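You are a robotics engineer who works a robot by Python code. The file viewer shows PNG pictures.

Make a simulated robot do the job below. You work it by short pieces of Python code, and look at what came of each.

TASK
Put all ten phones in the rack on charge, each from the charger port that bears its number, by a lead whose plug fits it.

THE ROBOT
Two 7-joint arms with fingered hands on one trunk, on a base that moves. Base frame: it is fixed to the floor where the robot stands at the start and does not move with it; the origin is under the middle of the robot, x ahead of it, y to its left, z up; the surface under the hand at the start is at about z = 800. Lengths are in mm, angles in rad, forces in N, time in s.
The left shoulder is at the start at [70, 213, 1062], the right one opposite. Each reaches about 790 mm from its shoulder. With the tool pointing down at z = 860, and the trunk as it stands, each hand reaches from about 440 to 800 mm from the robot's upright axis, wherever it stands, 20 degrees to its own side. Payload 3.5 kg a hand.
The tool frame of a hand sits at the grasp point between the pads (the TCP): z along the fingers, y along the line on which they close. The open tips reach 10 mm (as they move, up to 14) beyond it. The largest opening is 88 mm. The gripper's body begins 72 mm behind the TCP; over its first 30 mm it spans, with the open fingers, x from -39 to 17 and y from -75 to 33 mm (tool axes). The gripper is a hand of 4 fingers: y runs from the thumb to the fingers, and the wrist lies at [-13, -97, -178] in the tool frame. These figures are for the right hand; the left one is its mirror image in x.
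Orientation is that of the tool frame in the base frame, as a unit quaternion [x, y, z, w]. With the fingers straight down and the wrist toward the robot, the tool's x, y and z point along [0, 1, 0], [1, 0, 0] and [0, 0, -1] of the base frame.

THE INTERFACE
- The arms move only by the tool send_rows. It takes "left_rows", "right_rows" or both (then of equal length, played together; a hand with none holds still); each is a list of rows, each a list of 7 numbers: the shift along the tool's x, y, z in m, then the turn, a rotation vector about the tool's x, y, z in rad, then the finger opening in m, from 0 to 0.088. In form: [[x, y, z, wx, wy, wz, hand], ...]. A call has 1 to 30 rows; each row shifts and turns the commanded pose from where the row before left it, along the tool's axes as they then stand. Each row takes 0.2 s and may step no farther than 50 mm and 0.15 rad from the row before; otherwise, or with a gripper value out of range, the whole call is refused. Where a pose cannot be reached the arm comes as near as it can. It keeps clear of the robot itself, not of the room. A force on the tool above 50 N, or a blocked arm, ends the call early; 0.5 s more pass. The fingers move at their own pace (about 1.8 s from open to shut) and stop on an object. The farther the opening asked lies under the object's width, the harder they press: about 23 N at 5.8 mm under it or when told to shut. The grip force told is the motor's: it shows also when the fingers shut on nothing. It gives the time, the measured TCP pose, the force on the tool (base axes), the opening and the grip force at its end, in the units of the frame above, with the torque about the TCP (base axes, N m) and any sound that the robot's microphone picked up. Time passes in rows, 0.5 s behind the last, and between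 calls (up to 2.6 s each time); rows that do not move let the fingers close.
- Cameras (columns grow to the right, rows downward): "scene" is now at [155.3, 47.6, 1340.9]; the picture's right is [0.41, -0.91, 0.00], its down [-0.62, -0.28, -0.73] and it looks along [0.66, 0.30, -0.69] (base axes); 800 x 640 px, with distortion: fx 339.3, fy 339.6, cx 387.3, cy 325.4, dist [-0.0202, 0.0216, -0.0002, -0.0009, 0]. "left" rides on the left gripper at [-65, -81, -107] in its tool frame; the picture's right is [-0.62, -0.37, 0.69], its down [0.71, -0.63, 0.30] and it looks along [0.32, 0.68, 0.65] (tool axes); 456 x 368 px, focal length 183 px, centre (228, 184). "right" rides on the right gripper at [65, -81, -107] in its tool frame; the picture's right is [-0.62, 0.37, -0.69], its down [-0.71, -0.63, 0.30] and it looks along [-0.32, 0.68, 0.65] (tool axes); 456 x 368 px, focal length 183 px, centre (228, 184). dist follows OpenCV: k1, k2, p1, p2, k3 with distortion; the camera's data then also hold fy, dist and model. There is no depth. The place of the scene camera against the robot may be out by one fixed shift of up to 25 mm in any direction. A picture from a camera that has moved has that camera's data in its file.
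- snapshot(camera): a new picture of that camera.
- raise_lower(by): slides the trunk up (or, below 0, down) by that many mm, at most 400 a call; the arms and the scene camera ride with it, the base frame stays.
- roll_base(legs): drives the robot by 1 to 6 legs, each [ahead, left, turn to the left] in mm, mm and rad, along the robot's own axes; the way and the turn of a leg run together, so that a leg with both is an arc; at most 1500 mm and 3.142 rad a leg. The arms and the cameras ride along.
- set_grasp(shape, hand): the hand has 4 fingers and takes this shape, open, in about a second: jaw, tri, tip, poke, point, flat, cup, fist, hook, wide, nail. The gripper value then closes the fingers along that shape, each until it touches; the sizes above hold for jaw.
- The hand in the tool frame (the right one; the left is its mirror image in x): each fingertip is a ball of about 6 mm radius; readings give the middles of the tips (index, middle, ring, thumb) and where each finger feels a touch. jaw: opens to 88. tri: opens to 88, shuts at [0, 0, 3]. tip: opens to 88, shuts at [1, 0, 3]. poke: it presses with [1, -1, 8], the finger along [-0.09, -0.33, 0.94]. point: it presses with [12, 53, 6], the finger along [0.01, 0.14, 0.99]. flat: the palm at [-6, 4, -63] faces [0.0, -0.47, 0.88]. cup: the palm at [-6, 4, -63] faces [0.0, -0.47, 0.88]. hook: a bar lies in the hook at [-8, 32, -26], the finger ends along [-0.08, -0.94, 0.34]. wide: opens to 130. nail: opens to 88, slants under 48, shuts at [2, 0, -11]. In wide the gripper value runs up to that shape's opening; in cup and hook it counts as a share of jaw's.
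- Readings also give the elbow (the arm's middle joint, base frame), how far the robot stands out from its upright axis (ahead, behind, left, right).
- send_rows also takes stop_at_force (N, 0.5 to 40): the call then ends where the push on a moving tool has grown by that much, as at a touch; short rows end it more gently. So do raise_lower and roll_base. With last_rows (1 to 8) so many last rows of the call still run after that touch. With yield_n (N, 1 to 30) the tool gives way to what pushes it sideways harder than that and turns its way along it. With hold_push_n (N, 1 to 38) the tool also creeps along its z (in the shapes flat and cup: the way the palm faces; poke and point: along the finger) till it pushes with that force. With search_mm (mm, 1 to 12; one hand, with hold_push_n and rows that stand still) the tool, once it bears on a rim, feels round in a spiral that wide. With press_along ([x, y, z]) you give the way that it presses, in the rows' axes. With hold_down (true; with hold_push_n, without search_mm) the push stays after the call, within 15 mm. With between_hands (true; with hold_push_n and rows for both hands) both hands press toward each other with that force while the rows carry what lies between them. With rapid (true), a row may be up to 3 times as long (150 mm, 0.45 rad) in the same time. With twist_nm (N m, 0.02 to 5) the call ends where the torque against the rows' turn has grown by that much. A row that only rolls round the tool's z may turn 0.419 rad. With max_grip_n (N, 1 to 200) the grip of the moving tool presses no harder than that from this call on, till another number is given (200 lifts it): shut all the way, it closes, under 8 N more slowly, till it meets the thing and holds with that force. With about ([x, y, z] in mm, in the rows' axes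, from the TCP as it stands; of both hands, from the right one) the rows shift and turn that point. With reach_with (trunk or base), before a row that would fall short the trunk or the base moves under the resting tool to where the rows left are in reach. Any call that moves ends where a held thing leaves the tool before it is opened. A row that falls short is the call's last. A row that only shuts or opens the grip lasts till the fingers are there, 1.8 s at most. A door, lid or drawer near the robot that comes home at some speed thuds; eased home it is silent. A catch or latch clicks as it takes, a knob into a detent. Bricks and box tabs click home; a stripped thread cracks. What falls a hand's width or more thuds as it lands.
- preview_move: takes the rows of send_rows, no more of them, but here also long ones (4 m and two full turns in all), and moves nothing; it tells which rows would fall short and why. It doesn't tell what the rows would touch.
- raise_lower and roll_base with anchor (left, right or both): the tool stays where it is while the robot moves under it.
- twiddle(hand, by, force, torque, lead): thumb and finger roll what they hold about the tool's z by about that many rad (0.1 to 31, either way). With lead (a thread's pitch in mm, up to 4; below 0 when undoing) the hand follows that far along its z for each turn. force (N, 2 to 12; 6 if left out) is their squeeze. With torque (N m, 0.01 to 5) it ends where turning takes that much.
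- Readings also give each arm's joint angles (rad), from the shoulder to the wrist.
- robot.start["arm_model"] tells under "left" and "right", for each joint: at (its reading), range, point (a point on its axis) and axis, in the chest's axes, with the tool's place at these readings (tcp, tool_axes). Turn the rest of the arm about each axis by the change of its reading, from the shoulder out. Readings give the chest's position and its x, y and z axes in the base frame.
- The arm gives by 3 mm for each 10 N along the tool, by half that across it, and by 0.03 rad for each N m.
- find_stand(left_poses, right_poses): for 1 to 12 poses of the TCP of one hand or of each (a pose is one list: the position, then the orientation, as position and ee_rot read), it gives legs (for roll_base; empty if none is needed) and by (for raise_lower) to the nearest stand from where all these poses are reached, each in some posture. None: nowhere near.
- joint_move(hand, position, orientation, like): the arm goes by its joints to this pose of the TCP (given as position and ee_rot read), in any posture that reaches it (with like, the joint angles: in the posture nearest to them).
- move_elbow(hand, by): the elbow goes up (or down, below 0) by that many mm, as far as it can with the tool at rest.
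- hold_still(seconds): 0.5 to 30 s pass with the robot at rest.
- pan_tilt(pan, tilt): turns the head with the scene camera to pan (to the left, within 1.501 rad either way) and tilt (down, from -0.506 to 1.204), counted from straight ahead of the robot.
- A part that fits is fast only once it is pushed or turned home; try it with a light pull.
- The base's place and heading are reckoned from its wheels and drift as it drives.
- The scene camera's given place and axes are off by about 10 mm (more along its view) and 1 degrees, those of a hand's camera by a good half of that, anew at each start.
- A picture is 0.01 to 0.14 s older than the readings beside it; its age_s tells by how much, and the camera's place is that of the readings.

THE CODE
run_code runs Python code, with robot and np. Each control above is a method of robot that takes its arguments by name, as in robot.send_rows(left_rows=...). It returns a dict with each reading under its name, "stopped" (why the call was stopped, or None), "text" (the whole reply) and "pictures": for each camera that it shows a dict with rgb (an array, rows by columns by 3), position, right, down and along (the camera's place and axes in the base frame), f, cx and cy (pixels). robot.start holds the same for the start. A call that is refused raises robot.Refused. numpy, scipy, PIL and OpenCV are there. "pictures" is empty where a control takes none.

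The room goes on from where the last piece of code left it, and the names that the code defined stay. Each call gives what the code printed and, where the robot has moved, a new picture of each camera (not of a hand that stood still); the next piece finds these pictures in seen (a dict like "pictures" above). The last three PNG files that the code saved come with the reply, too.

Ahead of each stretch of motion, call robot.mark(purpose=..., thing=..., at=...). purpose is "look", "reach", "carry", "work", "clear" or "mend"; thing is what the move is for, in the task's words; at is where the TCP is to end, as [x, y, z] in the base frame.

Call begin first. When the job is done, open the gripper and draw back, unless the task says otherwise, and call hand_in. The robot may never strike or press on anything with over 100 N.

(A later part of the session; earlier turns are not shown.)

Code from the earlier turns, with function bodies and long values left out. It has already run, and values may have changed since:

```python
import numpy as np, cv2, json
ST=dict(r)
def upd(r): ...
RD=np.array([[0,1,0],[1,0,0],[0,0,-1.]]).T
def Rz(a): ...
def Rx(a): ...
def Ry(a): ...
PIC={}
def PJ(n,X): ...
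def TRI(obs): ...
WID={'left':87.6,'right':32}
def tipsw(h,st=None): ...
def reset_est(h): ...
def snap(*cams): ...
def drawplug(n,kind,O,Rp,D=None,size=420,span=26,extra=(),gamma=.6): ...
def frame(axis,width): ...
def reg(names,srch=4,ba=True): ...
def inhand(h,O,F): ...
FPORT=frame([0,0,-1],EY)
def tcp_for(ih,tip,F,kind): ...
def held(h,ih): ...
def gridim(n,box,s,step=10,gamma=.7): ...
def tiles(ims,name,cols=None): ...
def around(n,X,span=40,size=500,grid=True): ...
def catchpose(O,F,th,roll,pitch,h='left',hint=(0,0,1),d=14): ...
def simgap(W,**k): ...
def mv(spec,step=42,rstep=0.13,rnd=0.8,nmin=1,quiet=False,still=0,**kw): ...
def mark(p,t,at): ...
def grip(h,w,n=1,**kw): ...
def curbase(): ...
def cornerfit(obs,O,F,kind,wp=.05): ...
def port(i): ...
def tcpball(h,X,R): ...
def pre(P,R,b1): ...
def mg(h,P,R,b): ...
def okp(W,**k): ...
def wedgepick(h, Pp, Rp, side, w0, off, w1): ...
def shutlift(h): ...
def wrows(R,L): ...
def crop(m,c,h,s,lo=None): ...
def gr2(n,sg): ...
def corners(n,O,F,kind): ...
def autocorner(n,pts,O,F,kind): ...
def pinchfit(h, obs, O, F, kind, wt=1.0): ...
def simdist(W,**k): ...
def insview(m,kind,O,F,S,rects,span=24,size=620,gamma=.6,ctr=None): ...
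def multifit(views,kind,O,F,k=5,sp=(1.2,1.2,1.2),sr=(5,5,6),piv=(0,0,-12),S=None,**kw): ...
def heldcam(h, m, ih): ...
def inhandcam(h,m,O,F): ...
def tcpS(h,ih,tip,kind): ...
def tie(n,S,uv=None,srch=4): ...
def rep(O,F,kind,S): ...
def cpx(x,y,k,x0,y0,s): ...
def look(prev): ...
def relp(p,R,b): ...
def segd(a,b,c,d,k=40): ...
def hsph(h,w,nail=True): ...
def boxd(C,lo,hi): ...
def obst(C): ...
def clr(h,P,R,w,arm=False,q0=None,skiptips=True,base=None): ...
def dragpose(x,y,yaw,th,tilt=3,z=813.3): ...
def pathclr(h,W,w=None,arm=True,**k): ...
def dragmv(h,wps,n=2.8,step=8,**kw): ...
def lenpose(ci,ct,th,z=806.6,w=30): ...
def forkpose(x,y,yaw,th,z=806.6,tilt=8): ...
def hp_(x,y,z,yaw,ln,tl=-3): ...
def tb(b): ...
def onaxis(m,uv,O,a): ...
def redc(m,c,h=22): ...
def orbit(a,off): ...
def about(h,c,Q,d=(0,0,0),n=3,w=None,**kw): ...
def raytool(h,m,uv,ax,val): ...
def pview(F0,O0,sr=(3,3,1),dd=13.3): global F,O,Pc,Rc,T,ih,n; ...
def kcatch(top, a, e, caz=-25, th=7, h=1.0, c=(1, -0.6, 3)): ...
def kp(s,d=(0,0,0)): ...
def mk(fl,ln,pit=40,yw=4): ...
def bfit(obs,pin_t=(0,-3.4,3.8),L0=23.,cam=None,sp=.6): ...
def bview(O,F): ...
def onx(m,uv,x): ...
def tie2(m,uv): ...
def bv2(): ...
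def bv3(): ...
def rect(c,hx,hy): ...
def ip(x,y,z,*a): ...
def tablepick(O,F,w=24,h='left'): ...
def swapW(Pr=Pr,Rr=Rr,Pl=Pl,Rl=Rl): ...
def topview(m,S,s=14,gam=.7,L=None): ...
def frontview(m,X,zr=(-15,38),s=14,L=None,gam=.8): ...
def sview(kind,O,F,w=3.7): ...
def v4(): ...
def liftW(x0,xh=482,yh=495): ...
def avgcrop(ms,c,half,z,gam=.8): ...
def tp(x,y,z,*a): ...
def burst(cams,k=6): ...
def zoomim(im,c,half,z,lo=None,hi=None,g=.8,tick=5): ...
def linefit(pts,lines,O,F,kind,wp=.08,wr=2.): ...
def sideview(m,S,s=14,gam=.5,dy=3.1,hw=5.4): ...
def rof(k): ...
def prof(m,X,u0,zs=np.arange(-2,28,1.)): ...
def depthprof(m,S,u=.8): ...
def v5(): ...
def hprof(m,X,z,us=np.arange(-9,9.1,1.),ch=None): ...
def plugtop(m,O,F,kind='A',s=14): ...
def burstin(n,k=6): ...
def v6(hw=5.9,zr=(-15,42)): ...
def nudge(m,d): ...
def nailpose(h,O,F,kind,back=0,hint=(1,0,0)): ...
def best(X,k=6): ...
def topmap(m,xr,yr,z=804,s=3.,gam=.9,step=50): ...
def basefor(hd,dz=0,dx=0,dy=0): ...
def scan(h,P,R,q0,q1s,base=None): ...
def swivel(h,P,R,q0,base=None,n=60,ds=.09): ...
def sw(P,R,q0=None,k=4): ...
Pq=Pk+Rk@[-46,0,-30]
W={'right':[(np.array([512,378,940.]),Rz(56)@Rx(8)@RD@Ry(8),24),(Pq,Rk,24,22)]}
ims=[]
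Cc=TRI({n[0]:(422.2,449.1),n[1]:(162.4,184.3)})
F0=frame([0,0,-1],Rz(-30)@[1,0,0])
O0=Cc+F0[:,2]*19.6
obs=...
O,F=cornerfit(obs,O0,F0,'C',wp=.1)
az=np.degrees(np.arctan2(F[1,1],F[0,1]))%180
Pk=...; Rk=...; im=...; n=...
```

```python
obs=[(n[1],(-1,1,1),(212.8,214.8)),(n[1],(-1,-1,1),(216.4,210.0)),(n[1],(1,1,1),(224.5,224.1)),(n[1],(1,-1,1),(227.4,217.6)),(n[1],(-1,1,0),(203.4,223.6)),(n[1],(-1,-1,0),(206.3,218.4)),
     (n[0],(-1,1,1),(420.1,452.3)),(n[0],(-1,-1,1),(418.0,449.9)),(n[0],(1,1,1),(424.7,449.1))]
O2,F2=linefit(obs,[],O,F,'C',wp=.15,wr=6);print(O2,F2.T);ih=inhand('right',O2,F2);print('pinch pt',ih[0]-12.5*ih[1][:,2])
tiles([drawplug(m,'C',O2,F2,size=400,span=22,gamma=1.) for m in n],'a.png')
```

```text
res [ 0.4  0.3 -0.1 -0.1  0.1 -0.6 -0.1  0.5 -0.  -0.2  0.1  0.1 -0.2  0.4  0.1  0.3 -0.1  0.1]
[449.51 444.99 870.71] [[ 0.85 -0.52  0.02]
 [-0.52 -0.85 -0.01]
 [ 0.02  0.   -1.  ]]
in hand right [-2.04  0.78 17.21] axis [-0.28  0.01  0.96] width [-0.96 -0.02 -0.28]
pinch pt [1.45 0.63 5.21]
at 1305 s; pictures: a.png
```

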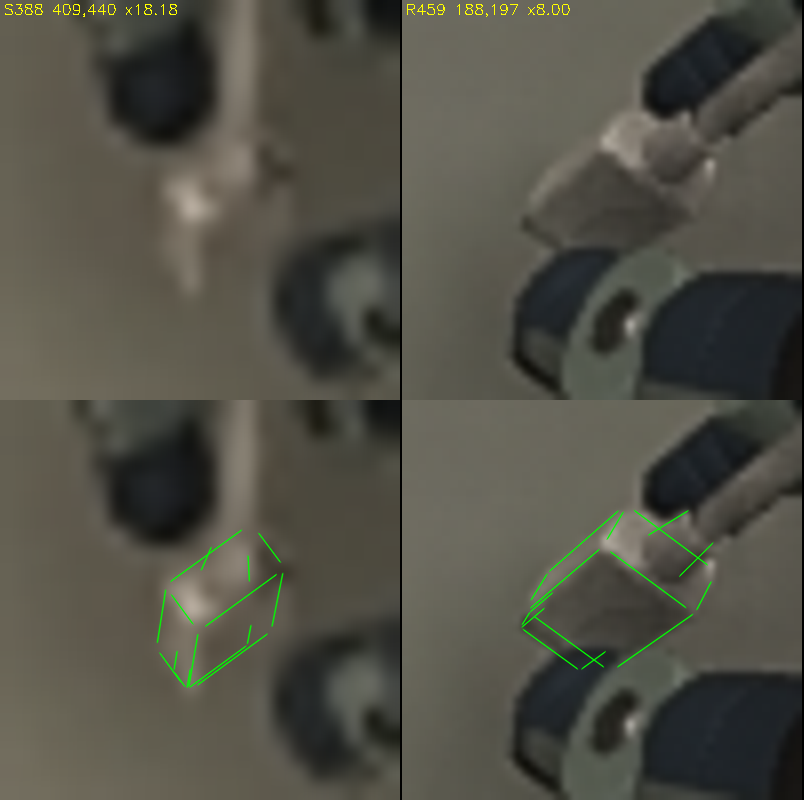

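```python
r=upd(robot.send_rows(right_rows=[[.0014,.0006,.0013,0,0,0,.014],[0,0,0,0,0,0,.014],[0,0,0,0,0,0,.014]]));WID['right']=14;reset_est('right')
n=snap('scene','right');reg(n);burstin(n,4);ih=inhand('right',O2,F2);print('pinch pt',ih[0]-12.5*ih[1][:,2],ST['right_fingertips'],corners(n[1],O2,F2,'C'))
tiles([gridim(n[1],(192,200,240,250),14,5,gamma=.8),gridim(n[0],(408,435,436,463),25,5,gamma=1.),drawplug(n[1],'C',O2,F2,size=350,span=22,gamma=1.)],'a.png')
```

```text
snap ['S389', 'R460']
{'S389': (7, array([-0.1, -0. , -0. ,  0.1, -0.8,  0.1])), 'R460': (3, array([ 0.4,  0.1, -0.2, -0.1,  0.4, -0.2]))}
in hand right [-2.92  0.12 15.61] axis [-0.28  0.01  0.96] width [-0.96 -0.02 -0.28]
pinch pt [ 0.57 -0.03  3.61] [[1.1, 13.3, 3.9], [-6.9, -3.0, -40.4], [-21.8, -6.1, -46.3], [-0.3, -14.3, 2.7]] {(1, 1, 1): [226.6, 225.5], (1, 1, 0): [215.5, 233.0], (1, -1, 1): [229.7, 219.4], (1, -1, 0): [218.6, 227.2], (-1, 1, 1): [214.4, 216.5], (-1, 1, 0): [204.3, 224.9], (-1, -1, 1): [217.8, 210.6], (-1, -1, 0): [207.7, 219.2]}
at 1306 s; pictures: scene, a.png
```

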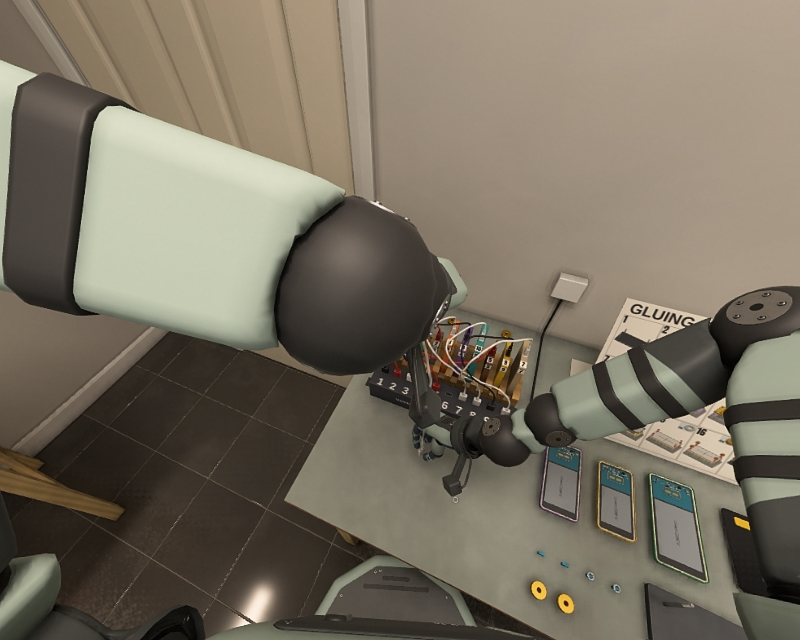

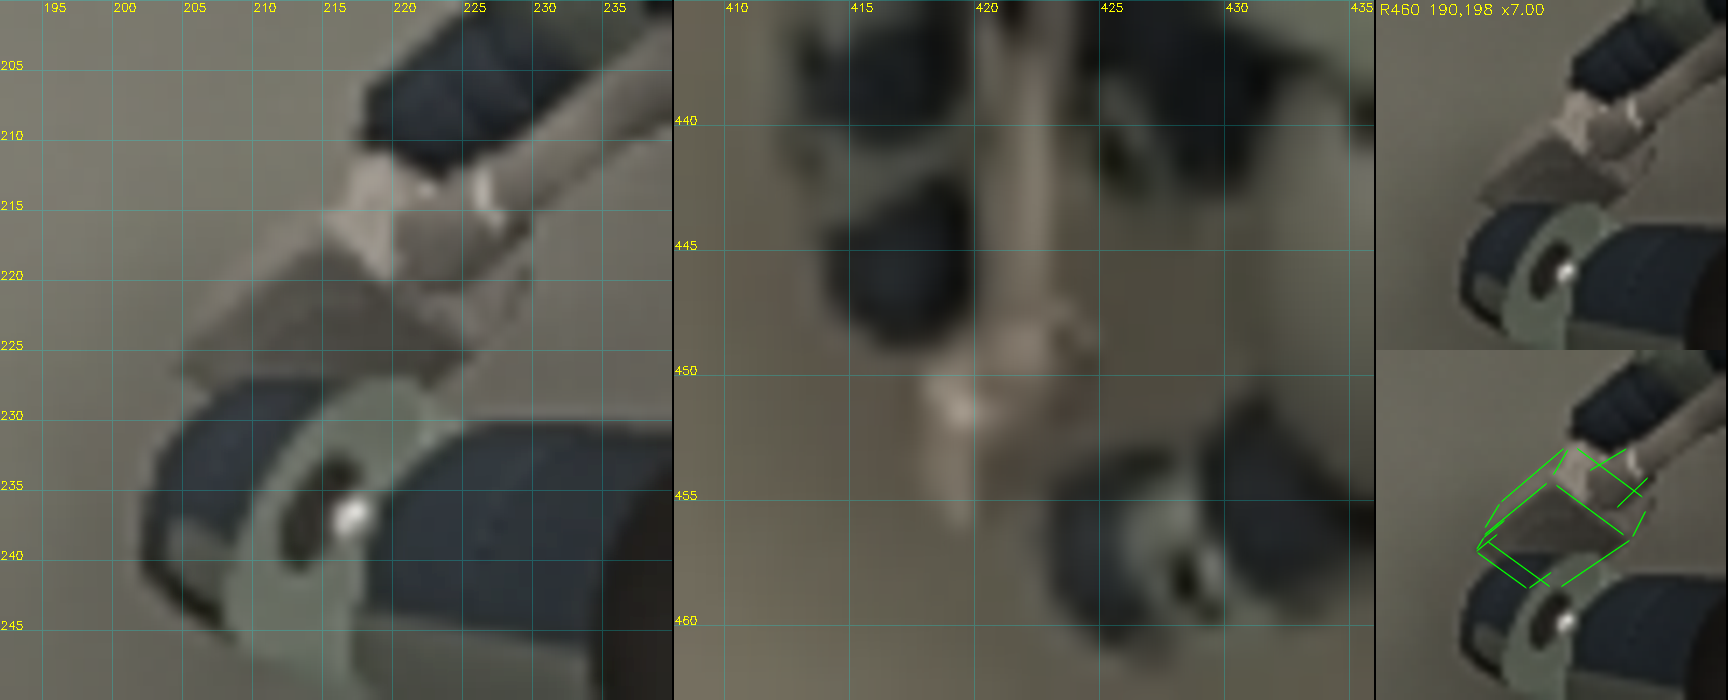

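```python
r=upd(robot.send_rows(right_rows=[[0,0,0,0,0,0,0]],max_grip_n=7));WID['right']=0;reset_est('right')
r=grip('right',0,1);t_=np.array(ST['right_fingertips'])
n=snap('scene','right');reg(n);burstin(n,4)
ihB0=(np.array([-3.2,t_[[0,3],1].mean(),15.4]),frame([-.29,0,.96],[-.96,0,-.29]));b=curbase()
O,F=held('right',ihB0);print(corners(n[1],O,F,'C'))
tiles([gridim(n[1],(192,200,240,250),14,5,gamma=.8),gridim(n[0],(408,435,436,463),25,5,gamma=1.),drawplug(n[1],'C',O,F,size=350,span=22,gamma=1.)],'a.png')
print(swapW())
```

```text
right [450.3 444.3 886.4] F [0.0, -0.3, 0.0] w 1.1 g 7.0 t 1307.4  ['right_mean force: [0.13, -0.08, 0.12]', 'right_touch: [[1.1, 3.6, 3.2], -, -, [-0.4, -3.0, 3.4]]']
   tips [[0.7, 7.3, 3.9], [-7.1, -2.7, -47.9], [-21.1, -5.5, -52.9], [-0.9, -7.2, 3.0]]
snap ['S390', 'R461']
{'S390': (7, array([-0.1, -0. , -0. ,  0.1, -0.9,  0.2])), 'R461': (3, array([ 0.5,  0.1, -0.3, -0.2,  0.5, -0.2]))}
{(1, 1, 1): [226.8, 225.2], (1, 1, 0): [215.8, 233.0], (1, -1, 1): [229.7, 219.0], (1, -1, 0): [218.7, 227.2], (-1, 1, 1): [214.5, 216.4], (-1, 1, 0): [204.4, 225.2], (-1, -1, 1): [217.7, 210.5], (-1, -1, 0): [207.7, 219.5]}
{'right': [(array([505., 405., 960.]), array([[-0.96,  0.26, -0.13],
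       [ 0.26,  0.97,  0.04],
       [ 0.14,  0.  , -0.99]]), 0), (array([ 550.,  395., 1075.]), array([[-1.  , -0.03,  0.09],
       [-0.03,  1.  ,  0.  ],
       [-0.09,  0.  , -1.  ]]), 0), (array([ 545.,  465., 1172.]), array([[-0.95, -0.22,  0.2 ],
       [-0.22,  0.97,  0.05],
       [-0.21,  0.  , -0.98]]), 0)], 'left': [(array([ 478.,  570., 1140.]), array([[ 0.57,  0.82,  0.05],
       [ 0.82, -0.57,  0.07],
       [ 0.09,  0.  , -1.  ]]), 0), (array([ 482.,  580., 1030.]), array([[ 0.58,  0.77, -0.27],
       [ 0.69, -0.64, -0.32],
       [-0.42,  0.  , -0.91]]), 0), (array([508., 482., 945.]), array([[ 0.49,  0.77, -0.41],
       [ 0.59, -0.64, -0.49],
       [-0.64,  0.  , -0.77]]), 0)]}
at 1308 s; pictures: scene, right, a.png
```

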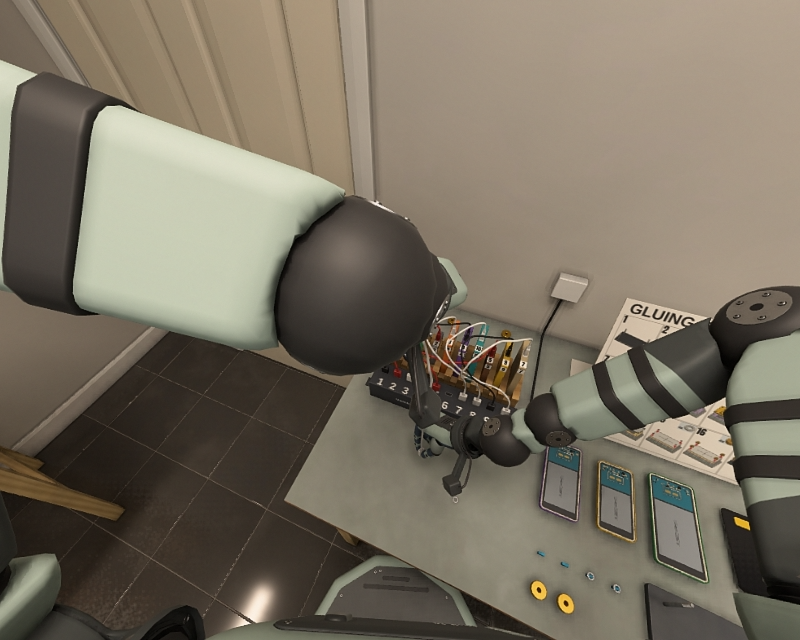

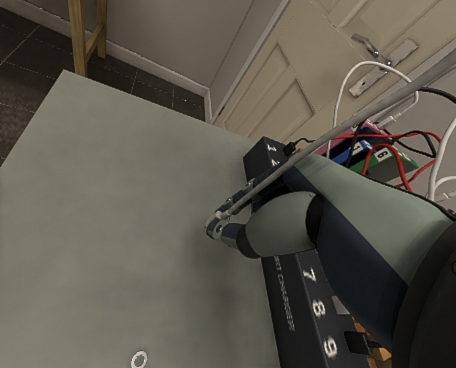

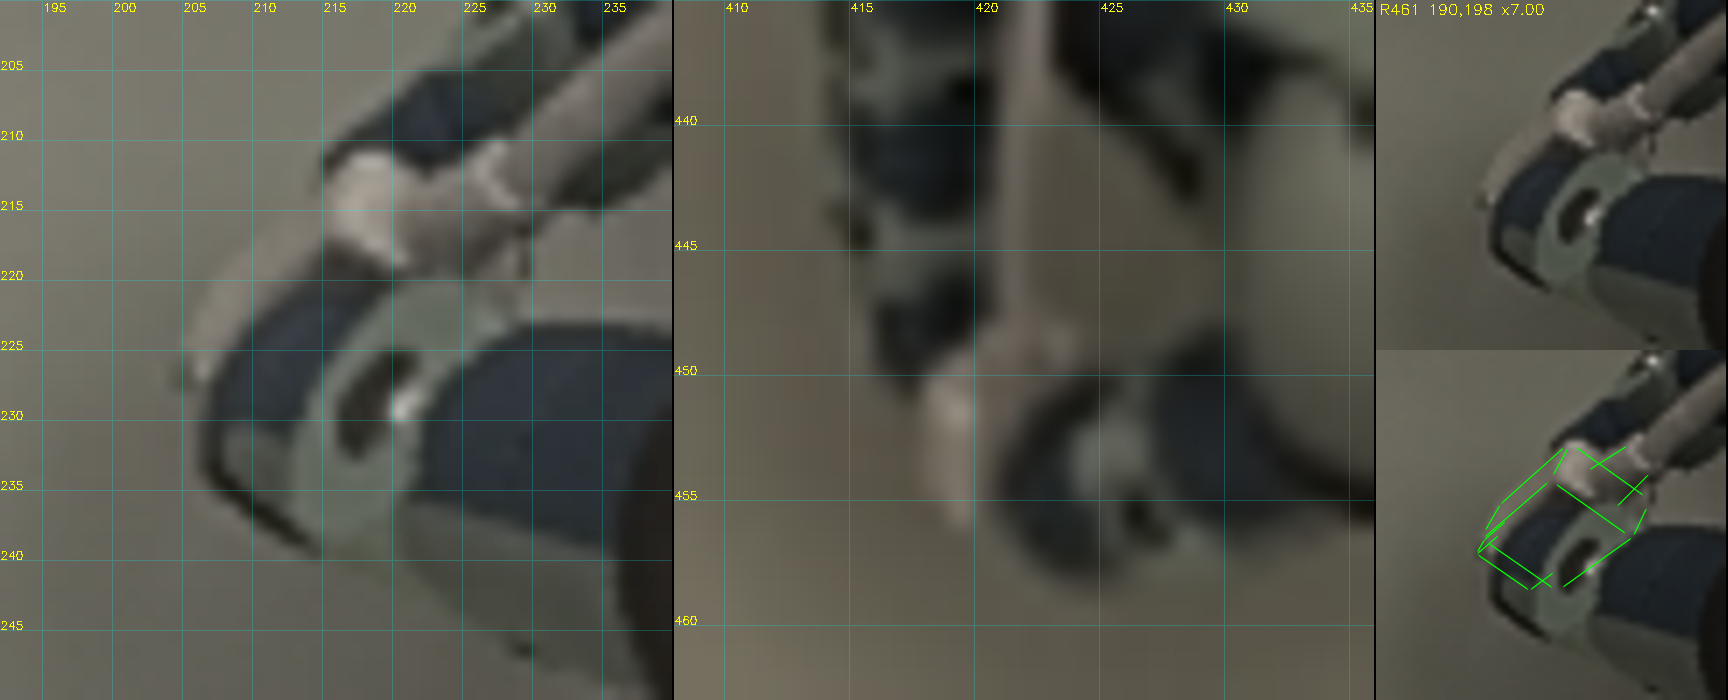

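```python
W=swapW();W['left']=[(p-R_[:,2]*k,R_,w) for (p,R_,w),k in zip(W['left'],(12,12,8))];simgap(W,step=34);simdist(W,step=34)
assert okp(W,step=34)
mark('carry','white lead for phone 6',W['left'][-1][0]);r=mv(W,step=34)
print(ST['right_fingertips'],ST['left_fingertips'])
t_=np.array(ST['right_fingertips']);assert t_[0,1]-t_[3,1]>13 and abs(t_[0,0]-t_[3,0])<4
n=snap('scene','left','right');reg(n)
```

```text
gaps [163, 157, 157, 147, 130, 109, 106, 113, 110, 97, 100, 106, 112]
dist [325, 294, 270, 251, 228, 205, 194, 194, 186, 173, 180, 205, 225]
right [ 545.9  465.1 1172.3] F [-1.1, 0.4, -0.3] w 0.1 g 7.5 t 1311.5  ['right_touch: [[1.1, 4.0, 3.8], -, -, [1.0, -3.3, 2.9]]']
   err [1.1 0.2 0.4] [0.  0.4 0. ] q [2.6, 0.4, 0.6, 2.0, 0.1, -0.4, -1.3]
left [513.3 487.5 951.5] F [0.6, -0.3, 0.2] w 6.2 g 4.9 t 1311.5  ['left_touch: [[-0.8, 7.1, 3.8], -, -, [-0.5, -9.3, 2.8]]']
   err [2.5 2.1 0.5] [-0.  -0.2  0.2] q [1.5, 0.5, 1.2, 1.4, 0.4, -0.6, -1.2]
[[0.7, 7.3, 3.9], [-7.3, -2.2, -49.5], [-20.6, -3.0, -55.8], [1.1, -8.2, 3.3]] [[-1.6, 9.9, 3.4], [6.8, -2.1, -46.6], [20.6, -4.3, -54.2], [-0.1, -13.7, 3.7]]
snap ['S391', 'L438', 'R462']
{'S391': (9, array([-0.1, -0. , -0. ,  0. , -0.6,  0.3])), 'L438': (6, array([-0.2, -0. , -0.2,  0.1, -0.3, -0. ])), 'R462': (5, array([ 0.1, -0.1,  0.3,  0.2,  0.5,  0.2]))}
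at 1312 s; pictures: scene, right, left
```

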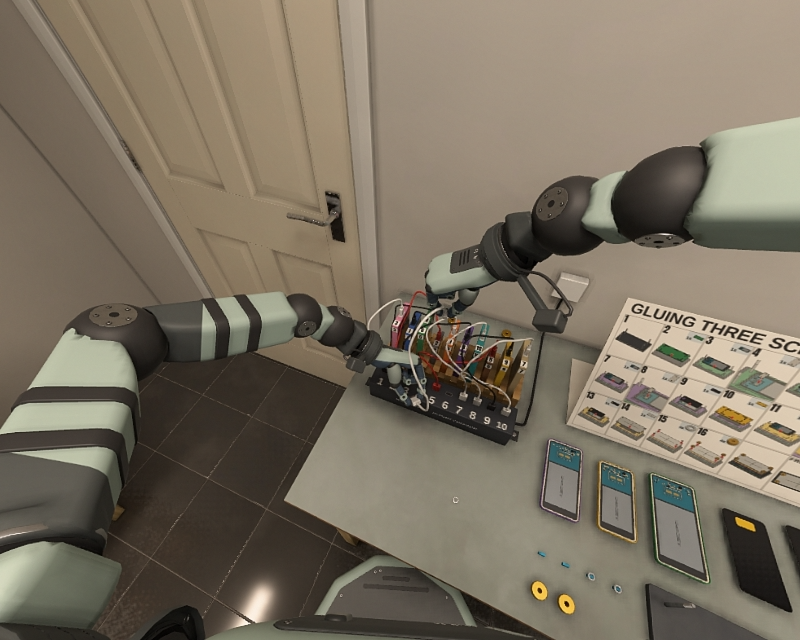

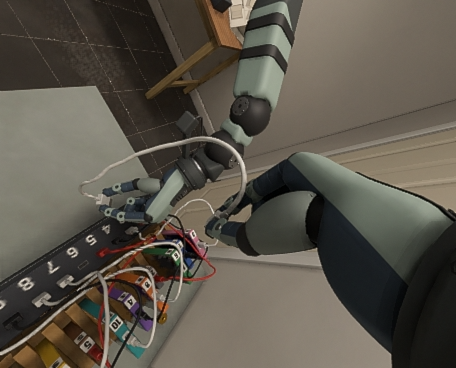

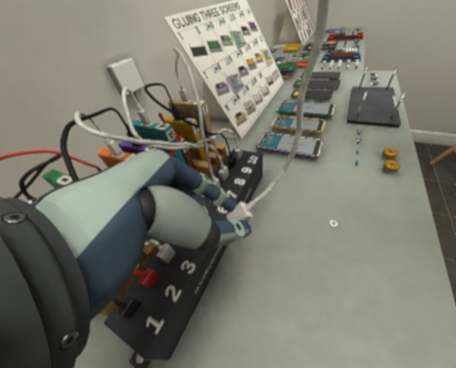

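```python
F=frame([0,0,-1],Rz(102)@[1,0,0]);O=np.array([489,483,878.])
Pk,Rk=catchpose(O,F,14,0,0,'left',Rz(12)@[1,0,0],12.5);Pq=Pk+Rk@[52,-4,-30]
W={'left':[(np.array([502,526,947.]),Rz(-15)@Rx(-25)@RD,55),(Pq,Rk,26)]}
assert okp(W,step=20,rstep=.11)
mark('reach','charger plug for port 6',Pk);grip('left',56,1)
r=mv(W,step=20,rstep=.11);upd(robot.hold_still(seconds=4))
ims=[]
for i in range(3):
    upd(robot.hold_still(seconds=.5));n=snap('scene','left','right');ims+=[around(m,O+[0,0,15],36,420) for m in n]
reg(n);tiles(ims,'a.png',3);print(ST['right_fingertips'])
```

```text
left [512.6 487.9 951.5] F [0.6, -0.5, 0.4] w 56.1 g 0.0 t 1313.3  ['left_mean force: [0.17, 0.16, -0.13]']
   tips [[0.6, 34.2, 3.5], [7.0, -2.4, -40.2], [20.9, -6.2, -47.4], [-0.1, -33.9, 3.1]]
left [472.7 539.3 910.4] F [-0.9, -0.9, -0.3] w 25.1 g 0.0 t 1316.7  []
   err [-0.4 -0.5  1.1] [ 0.1  0.  -0.3] q [1.4, 0.6, 1.2, 2.1, 0.6, 0.9, -0.5]
snap ['S392', 'L439', 'R463']
snap ['S393', 'L440', 'R464']
snap ['S394', 'L441', 'R465']
{'S394': (11, array([-0.1, -0. , -0. , -0.1, -0.8,  0.1])), 'L441': (7, array([ 0.2, -0.8, -0.1,  0.9,  0.2,  0. ])), 'R465': (8, array([-0.2, -0.1,  0.2, -0.2,  0. ,  0.5]))}
[[0.7, 7.3, 3.9], [-7.3, -2.2, -49.5], [-20.6, -3.0, -55.8], [0.6, -6.9, 3.1]]
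at 1322 s; pictures: scene, left, a.png
```

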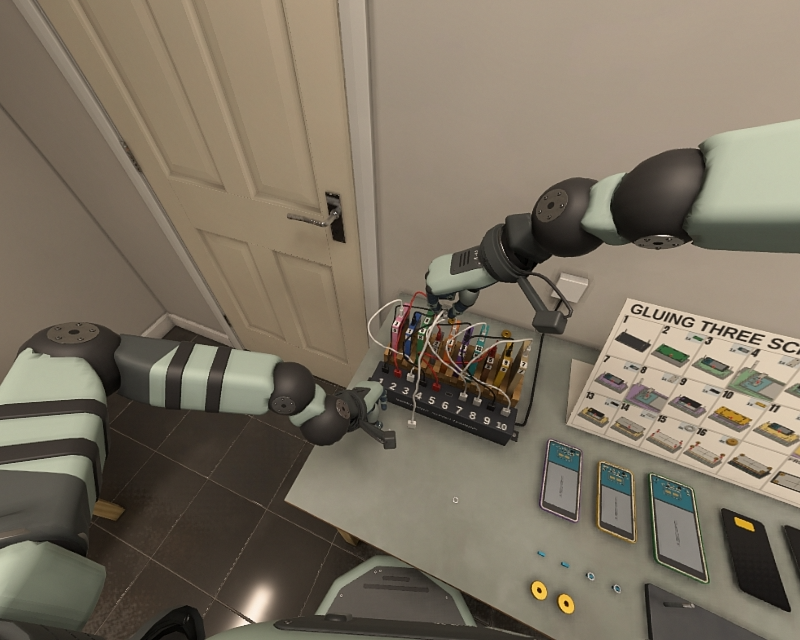

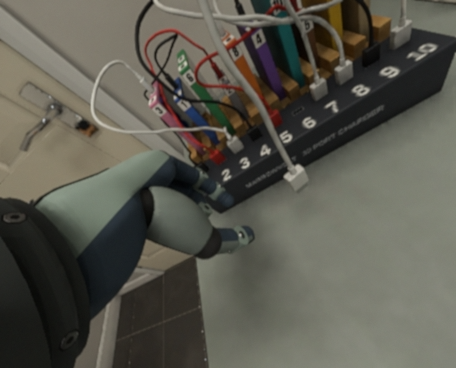

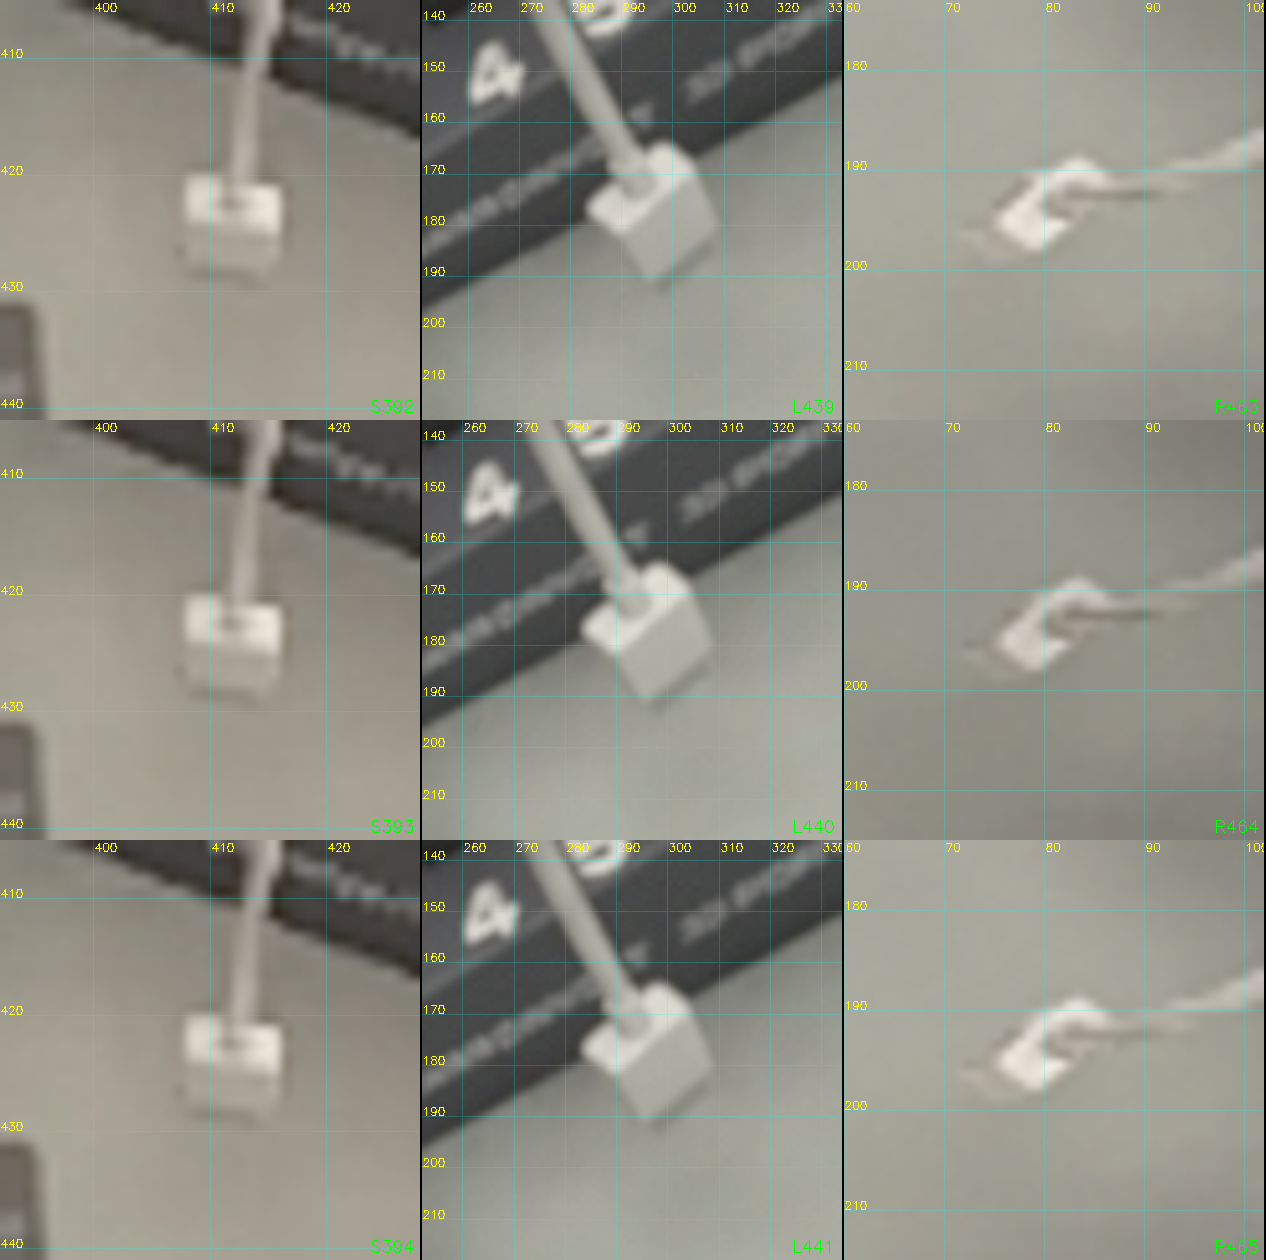

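```python
Cc=TRI({n[0]:(412,422.3),n[1]:(293.6,173.3),n[2]:(81.1,193.3)});print(Cc,[PJ(m,Cc).round(1) for m in n])
F0=frame([0,0,-1],Rz(102)@[1,0,0]);O0=Cc+F0[:,2]*19.8
obs=autocorner(n[1],[((283.4,177),1),((299,163.9),1),((303.7,170.3),1),((288.5,182.1),1),((296,191.2),0),((308.5,180.5),0)],O0,F0,'A')+autocorner(n[0],[((408,420.1),1),((416.1,421.1),1),((415.9,424.5),1),((407.9,423.6),1)],O0,F0,'A')+autocorner(n[2],[((75.5,195.2),1),((83.3,188.8),1),((86.7,191),1),((79,198.1),1)],O0,F0,'A')
O,F=cornerfit(obs,O0,F0,'A',wp=.1);az=np.degrees(np.arctan2(F[1,1],F[0,1]));print(O,F.T,'normal yaw',az)
im=[drawplug(m,'A',O,F,size=300,span=24,gamma=1.2) for m in n]
if abs(F[2,2])>.99 and -5<az<28:
    Pk,Rk=catchpose(O,F,17,0,0,'left',Rz(az)@[1,0,0],12.5)
    mv({'left':[(Pk+Rk@[18,0,-5],Rk,24),(Pk+Rk@[0,.5,0],Rk,18,8)]},step=14,still=3)
    n=snap('scene','left','right');reg(n)
    ih=inhand('left',O,F);print('pinch pt',ih[0]-12.5*ih[1][:,2],ST['left_fingertips'])
    im+=[drawplug(m,'A',O,F,size=300,span=24,gamma=1.) for m in n]
tiles(im,'a.png',6)
```

```text
[486.89 480.05 903.08] [array([411.9, 422.5]), array([293.7, 173. ]), array([ 81.4, 193.4])]
[(1, 1, 1), (-1, 1, 1), (-1, -1, 1), (1, -1, 1), (1, -1, 0), (-1, -1, 0)]
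[(1, 1, 1), (-1, 1, 1), (-1, -1, 1), (1, -1, 1)]
[(-1, -1, 1), (1, -1, 1), (1, 1, 1), (-1, 1, 1)]
rms 0.43
[487.66 479.81 883.16] [[-0.24  0.97 -0.03]
 [ 0.97  0.24  0.04]
 [ 0.04 -0.02 -1.  ]] normal yaw 13.790020073611208
left [487.5 481.1 898.3] F [-0.5, -0.2, 0.5] w 20.6 g 0.0 t 1324.4  ['left_mean force: [0.13, -0.16, -0.14]']
   err [ 1.  -0.4 -0.4] [0.1 0.4 0.1] q [1.3, 0.5, 1.2, 2.0, 0.6, 1.0, -0.5]
snap ['S395', 'L442', 'R466']
{'S395': (11, array([-0.1, -0. ,  0. , -0. , -0.8,  0.2])), 'L442': (7, array([ 0.2,  0.1, -0.2, -0.1,  0.4, -0.2])), 'R466': (8, array([-0.3, -0.1,  0.3,  0.4, -0.3,  0. ]))}
in hand left [ 3.73 -0.46 14.54] axis [0.29 0.01 0.96] width [ 0.96 -0.   -0.29]
pinch pt [ 0.11 -0.55  2.58] [[-0.2, 14.6, 3.4], [6.6, -3.2, -40.6], [20.6, -5.8, -46.4], [0.0, -15.1, 2.3]]
at 1324 s; pictures: scene, left, a.png
```

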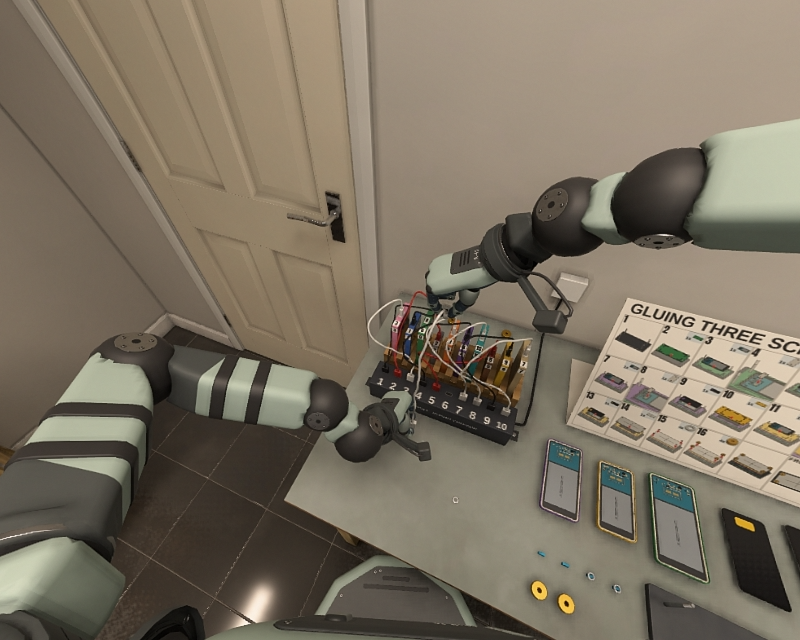

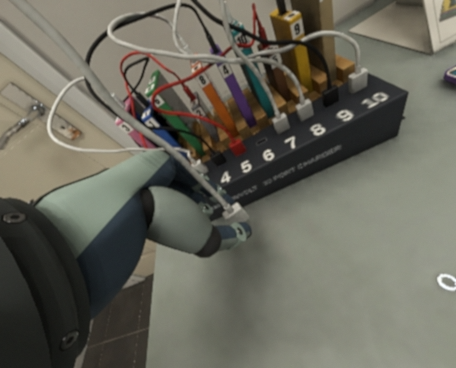

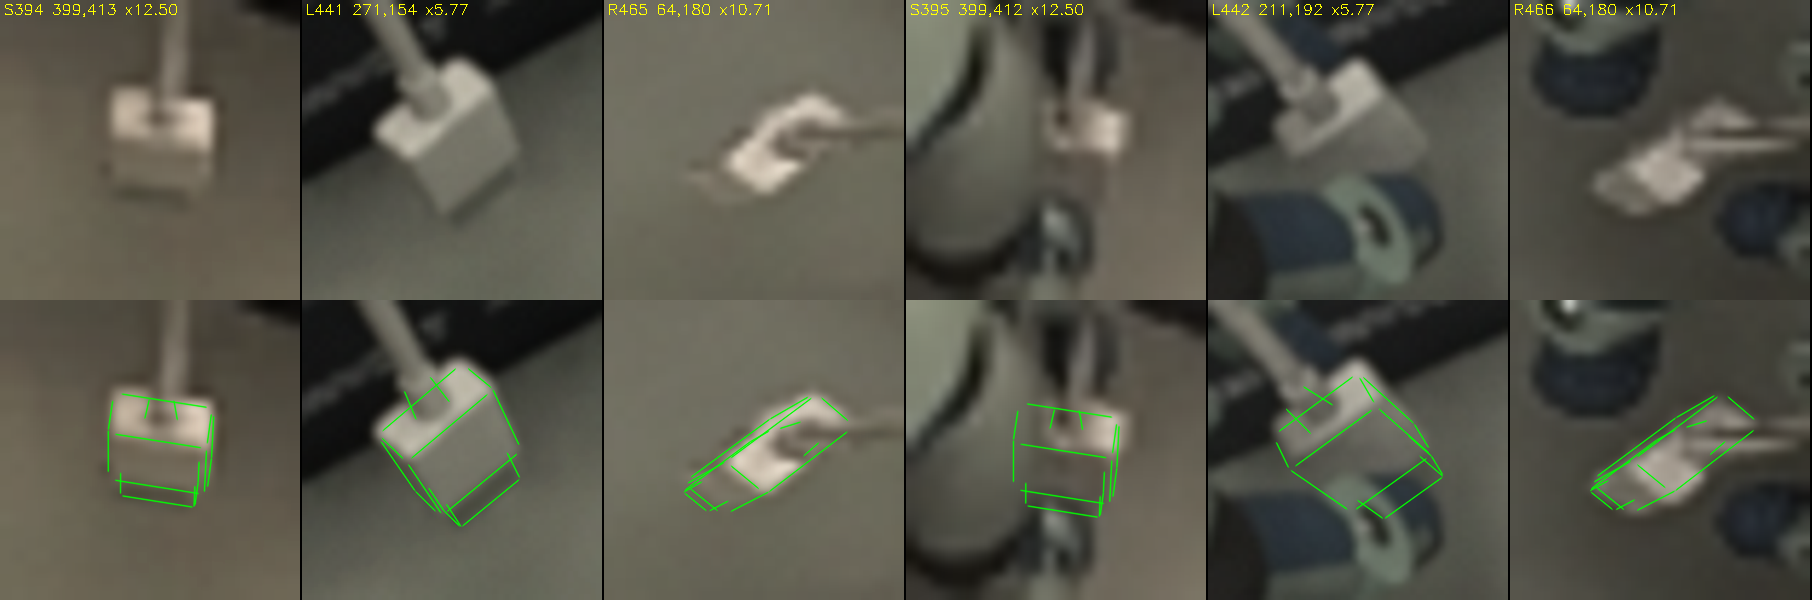

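```python
burstin(n,4)
for m in n: print(corners(m,O,F,'A'))
tiles([gridim(n[0],(400,412,424,438),24,5,gamma=.9),gridim(n[1],(215,195,257,240),14,5,gamma=.8),gridim(n[2],(62,178,96,210),19,5,gamma=.8)],'a.png')
```

```text
{(1, 1, 1): [408.0, 420.0], (1, 1, 0): [408.0, 423.8], (1, -1, 1): [407.5, 423.5], (1, -1, 0): [407.5, 427.3], (-1, 1, 1): [416.1, 421.2], (-1, 1, 0): [415.9, 425.0], (-1, -1, 1): [415.6, 424.8], (-1, -1, 0): [415.4, 428.5]}
{(1, 1, 1): [221.6, 215.1], (1, 1, 0): [232.7, 223.0], (1, -1, 1): [224.8, 221.8], (1, -1, 0): [235.9, 229.4], (-1, 1, 1): [236.8, 203.9], (-1, 1, 0): [246.6, 212.9], (-1, -1, 1): [240.5, 210.3], (-1, -1, 0): [250.3, 219.0]}
{(1, 1, 1): [87.6, 191.5], (1, 1, 0): [83.5, 193.7], (1, -1, 1): [83.9, 188.3], (1, -1, 0): [79.8, 190.6], (-1, 1, 1): [79.0, 198.1], (-1, 1, 0): [75.0, 200.1], (-1, -1, 1): [75.0, 194.9], (-1, -1, 0): [71.2, 197.0]}
at 1324 s; pictures: a.png
```

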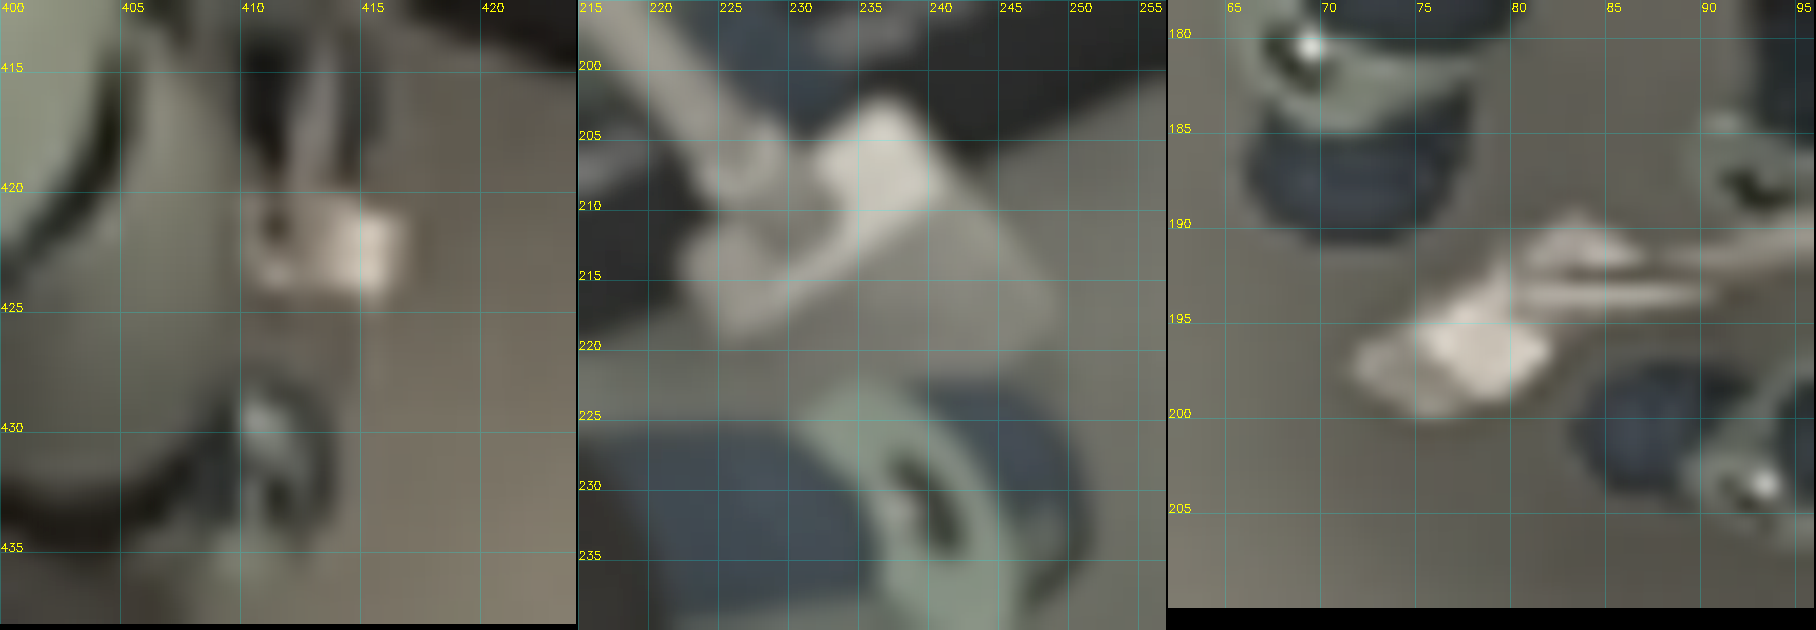

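```python
obs=[(n[0],(-1,1,1),(416.7,420.9)),(n[0],(-1,-1,1),(416.1,424.4)),
(n[1],(1,1,1),(222,213.3)),(n[1],(1,-1,1),(225.6,219.2)),(n[1],(-1,1,1),(237,201.7)),(n[1],(-1,-1,1),(240.7,208.2)),(n[1],(-1,-1,0),(249.4,217.6)),
(n[2],(1,1,1),(87.2,191.7)),(n[2],(1,-1,1),(83.5,189)),(n[2],(-1,1,1),(79,199.1)),(n[2],(-1,-1,1),(75,195.6)),(n[2],(-1,1,0),(75.8,200.2)),(n[2],(-1,-1,0),(71.5,197.4))]
O2,F2=linefit(obs,[],O,F,'A',wp=.1,wr=4);print(O2,F2.T);ih=inhand('left',O2,F2);print('pinch pt',ih[0]-12.5*ih[1][:,2]);print([PJ(n[2],t).round(1) for t in tipsw('left')[[0,3]]],[PJ(n[0],t).round(1) for t in tipsw('left')[[0,3]]])
```

```text
res [-0.1  0.   0.2 -0.2  0.2 -0.  -0.2 -0.1 -0.   0.6 -0.1 -0.3 -0.  -0.1 -0.2  0.2 -0.1  0.1 -0.2 -0.5  0.1  0.2 -0.3 -0.   0.4  0.1]
[488.12 479.54 884.7 ] [[-0.28  0.96  0.02]
 [ 0.96  0.28  0.04]
 [ 0.03  0.03 -1.  ]]
in hand left [ 2.9  -0.03 13.22] axis [0.34 0.01 0.94] width [ 0.94 -0.04 -0.34]
pinch pt [-1.37 -0.13  1.47]
[array([ 87.3, 200.8]), array([ 72.1, 187.4])] [array([413.1, 416.7]), array([410.7, 430.9])]
at 1324 s; pictures: none, as the robot has not moved
```

```python
r=upd(robot.send_rows(left_rows=[[-.0012,.0002,-.0011,0,0,.02,.018],[0,0,0,0,0,0,.018]]));reset_est('left')
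n=snap('scene','left','right');reg(n);ih=inhand('left',O2,F2);print('pinch pt',ih[0]-12.5*ih[1][:,2]);im=[drawplug(m,'A',O2,F2,size=300,span=24,gamma=1.) for m in n]
grip('left',0,1,max_grip_n=9);grip('left',0,1);t_=np.array(ST['left_fingertips']);b=curbase()
n=snap('scene','left','right');reg(n)
ihA_t=(np.array([3.6,t_[[0,3],1].mean(),14.8]),frame([.32,0,.947],[-.947,0,.32]));O,F=held('left',ihA_t)
im+=[drawplug(m,'A',O,F,size=300,span=24,gamma=1.) for m in n];tiles(im,'a.png',6);print(corners(n[1],O,F,'A'))
S=port(6);Pt,Rt=tcp_for(ihA_t,S+[0,0,6],FPORT,'A');print(S,Pt,Rt)
tiles([cv2.resize(PIC[n[1]]['p']['rgb'][:230,60:420],None,fx=4,fy=4,interpolation=cv2.INTER_CUBIC)],'b.png')
```

```text
snap ['S396', 'L443', 'R467']
{'S396': (11, array([-0.1, -0. , -0. , -0.1, -0.8,  0.2])), 'L443': (7, array([ 0. , -0.3,  0.1,  0.2, -0. , -0.3])), 'R467': (8, array([-0.3, -0.1,  0.3,  0.4, -0.2,  0.1]))}
in hand left [ 3.59  0.5  14.47] axis [ 0.34 -0.    0.94] width [ 0.94 -0.06 -0.34]
pinch pt [-0.67  0.52  2.72]
left [486.8 480.4 899.5] F [0.1, 0.3, -0.4] w 7.6 g 8.8 t 1326.2  ['left_mean force: [0.18, -0.13, 0.01]', 'left_touch: [[-0.6, 2.8, 3.4], -, -, [0.0, -4.5, 2.2]]']
   tips [[-1.3, 6.9, 3.3], [7.6, -3.4, -40.9], [20.9, -5.7, -48.1], [-0.1, -9.4, 2.1]]
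left [486.8 480.4 899.5] F [-0.5, -0.8, 0.4] w 6.2 g 9.3 t 1327.0  ['left_mean force: [-0.47, -0.21, 0.36]', 'left_touch: [[-1.7, 2.7, 2.8], -, -, [0.1, -4.8, 1.9]]']
   tips [[-0.7, 5.2, 2.8], [7.4, -3.2, -46.6], [21.2, -5.9, -53.3], [-0.1, -9.4, 2.1]]
snap ['S397', 'L444', 'R468']
{'S397': (11, array([-0.1, -0. ,  0. , -0. , -0.7,  0.3])), 'L444': (7, array([ 0.3, -0.5,  0.2,  0.4,  0.2, -0.2])), 'R468': (8, array([-0.3, -0.1,  0.2,  0.4, -0.3,  0. ]))}
{(1, 1, 1): [242.4, 212.2], (1, 1, 0): [251.6, 221.3], (1, -1, 1): [238.6, 205.7], (1, -1, 0): [247.9, 215.1], (-1, 1, 1): [226.3, 223.5], (-1, 1, 0): [236.8, 231.5], (-1, -1, 1): [223.1, 216.7], (-1, -1, 0): [233.6, 225.1]}
[596.65 434.88 862.13] [598.72 436.26 892.5 ] [[-0.02  1.    0.01]
 [ 0.95  0.02 -0.32]
 [-0.32  0.   -0.95]]
at 1327 s; pictures: scene, left, a.png, b.png
```

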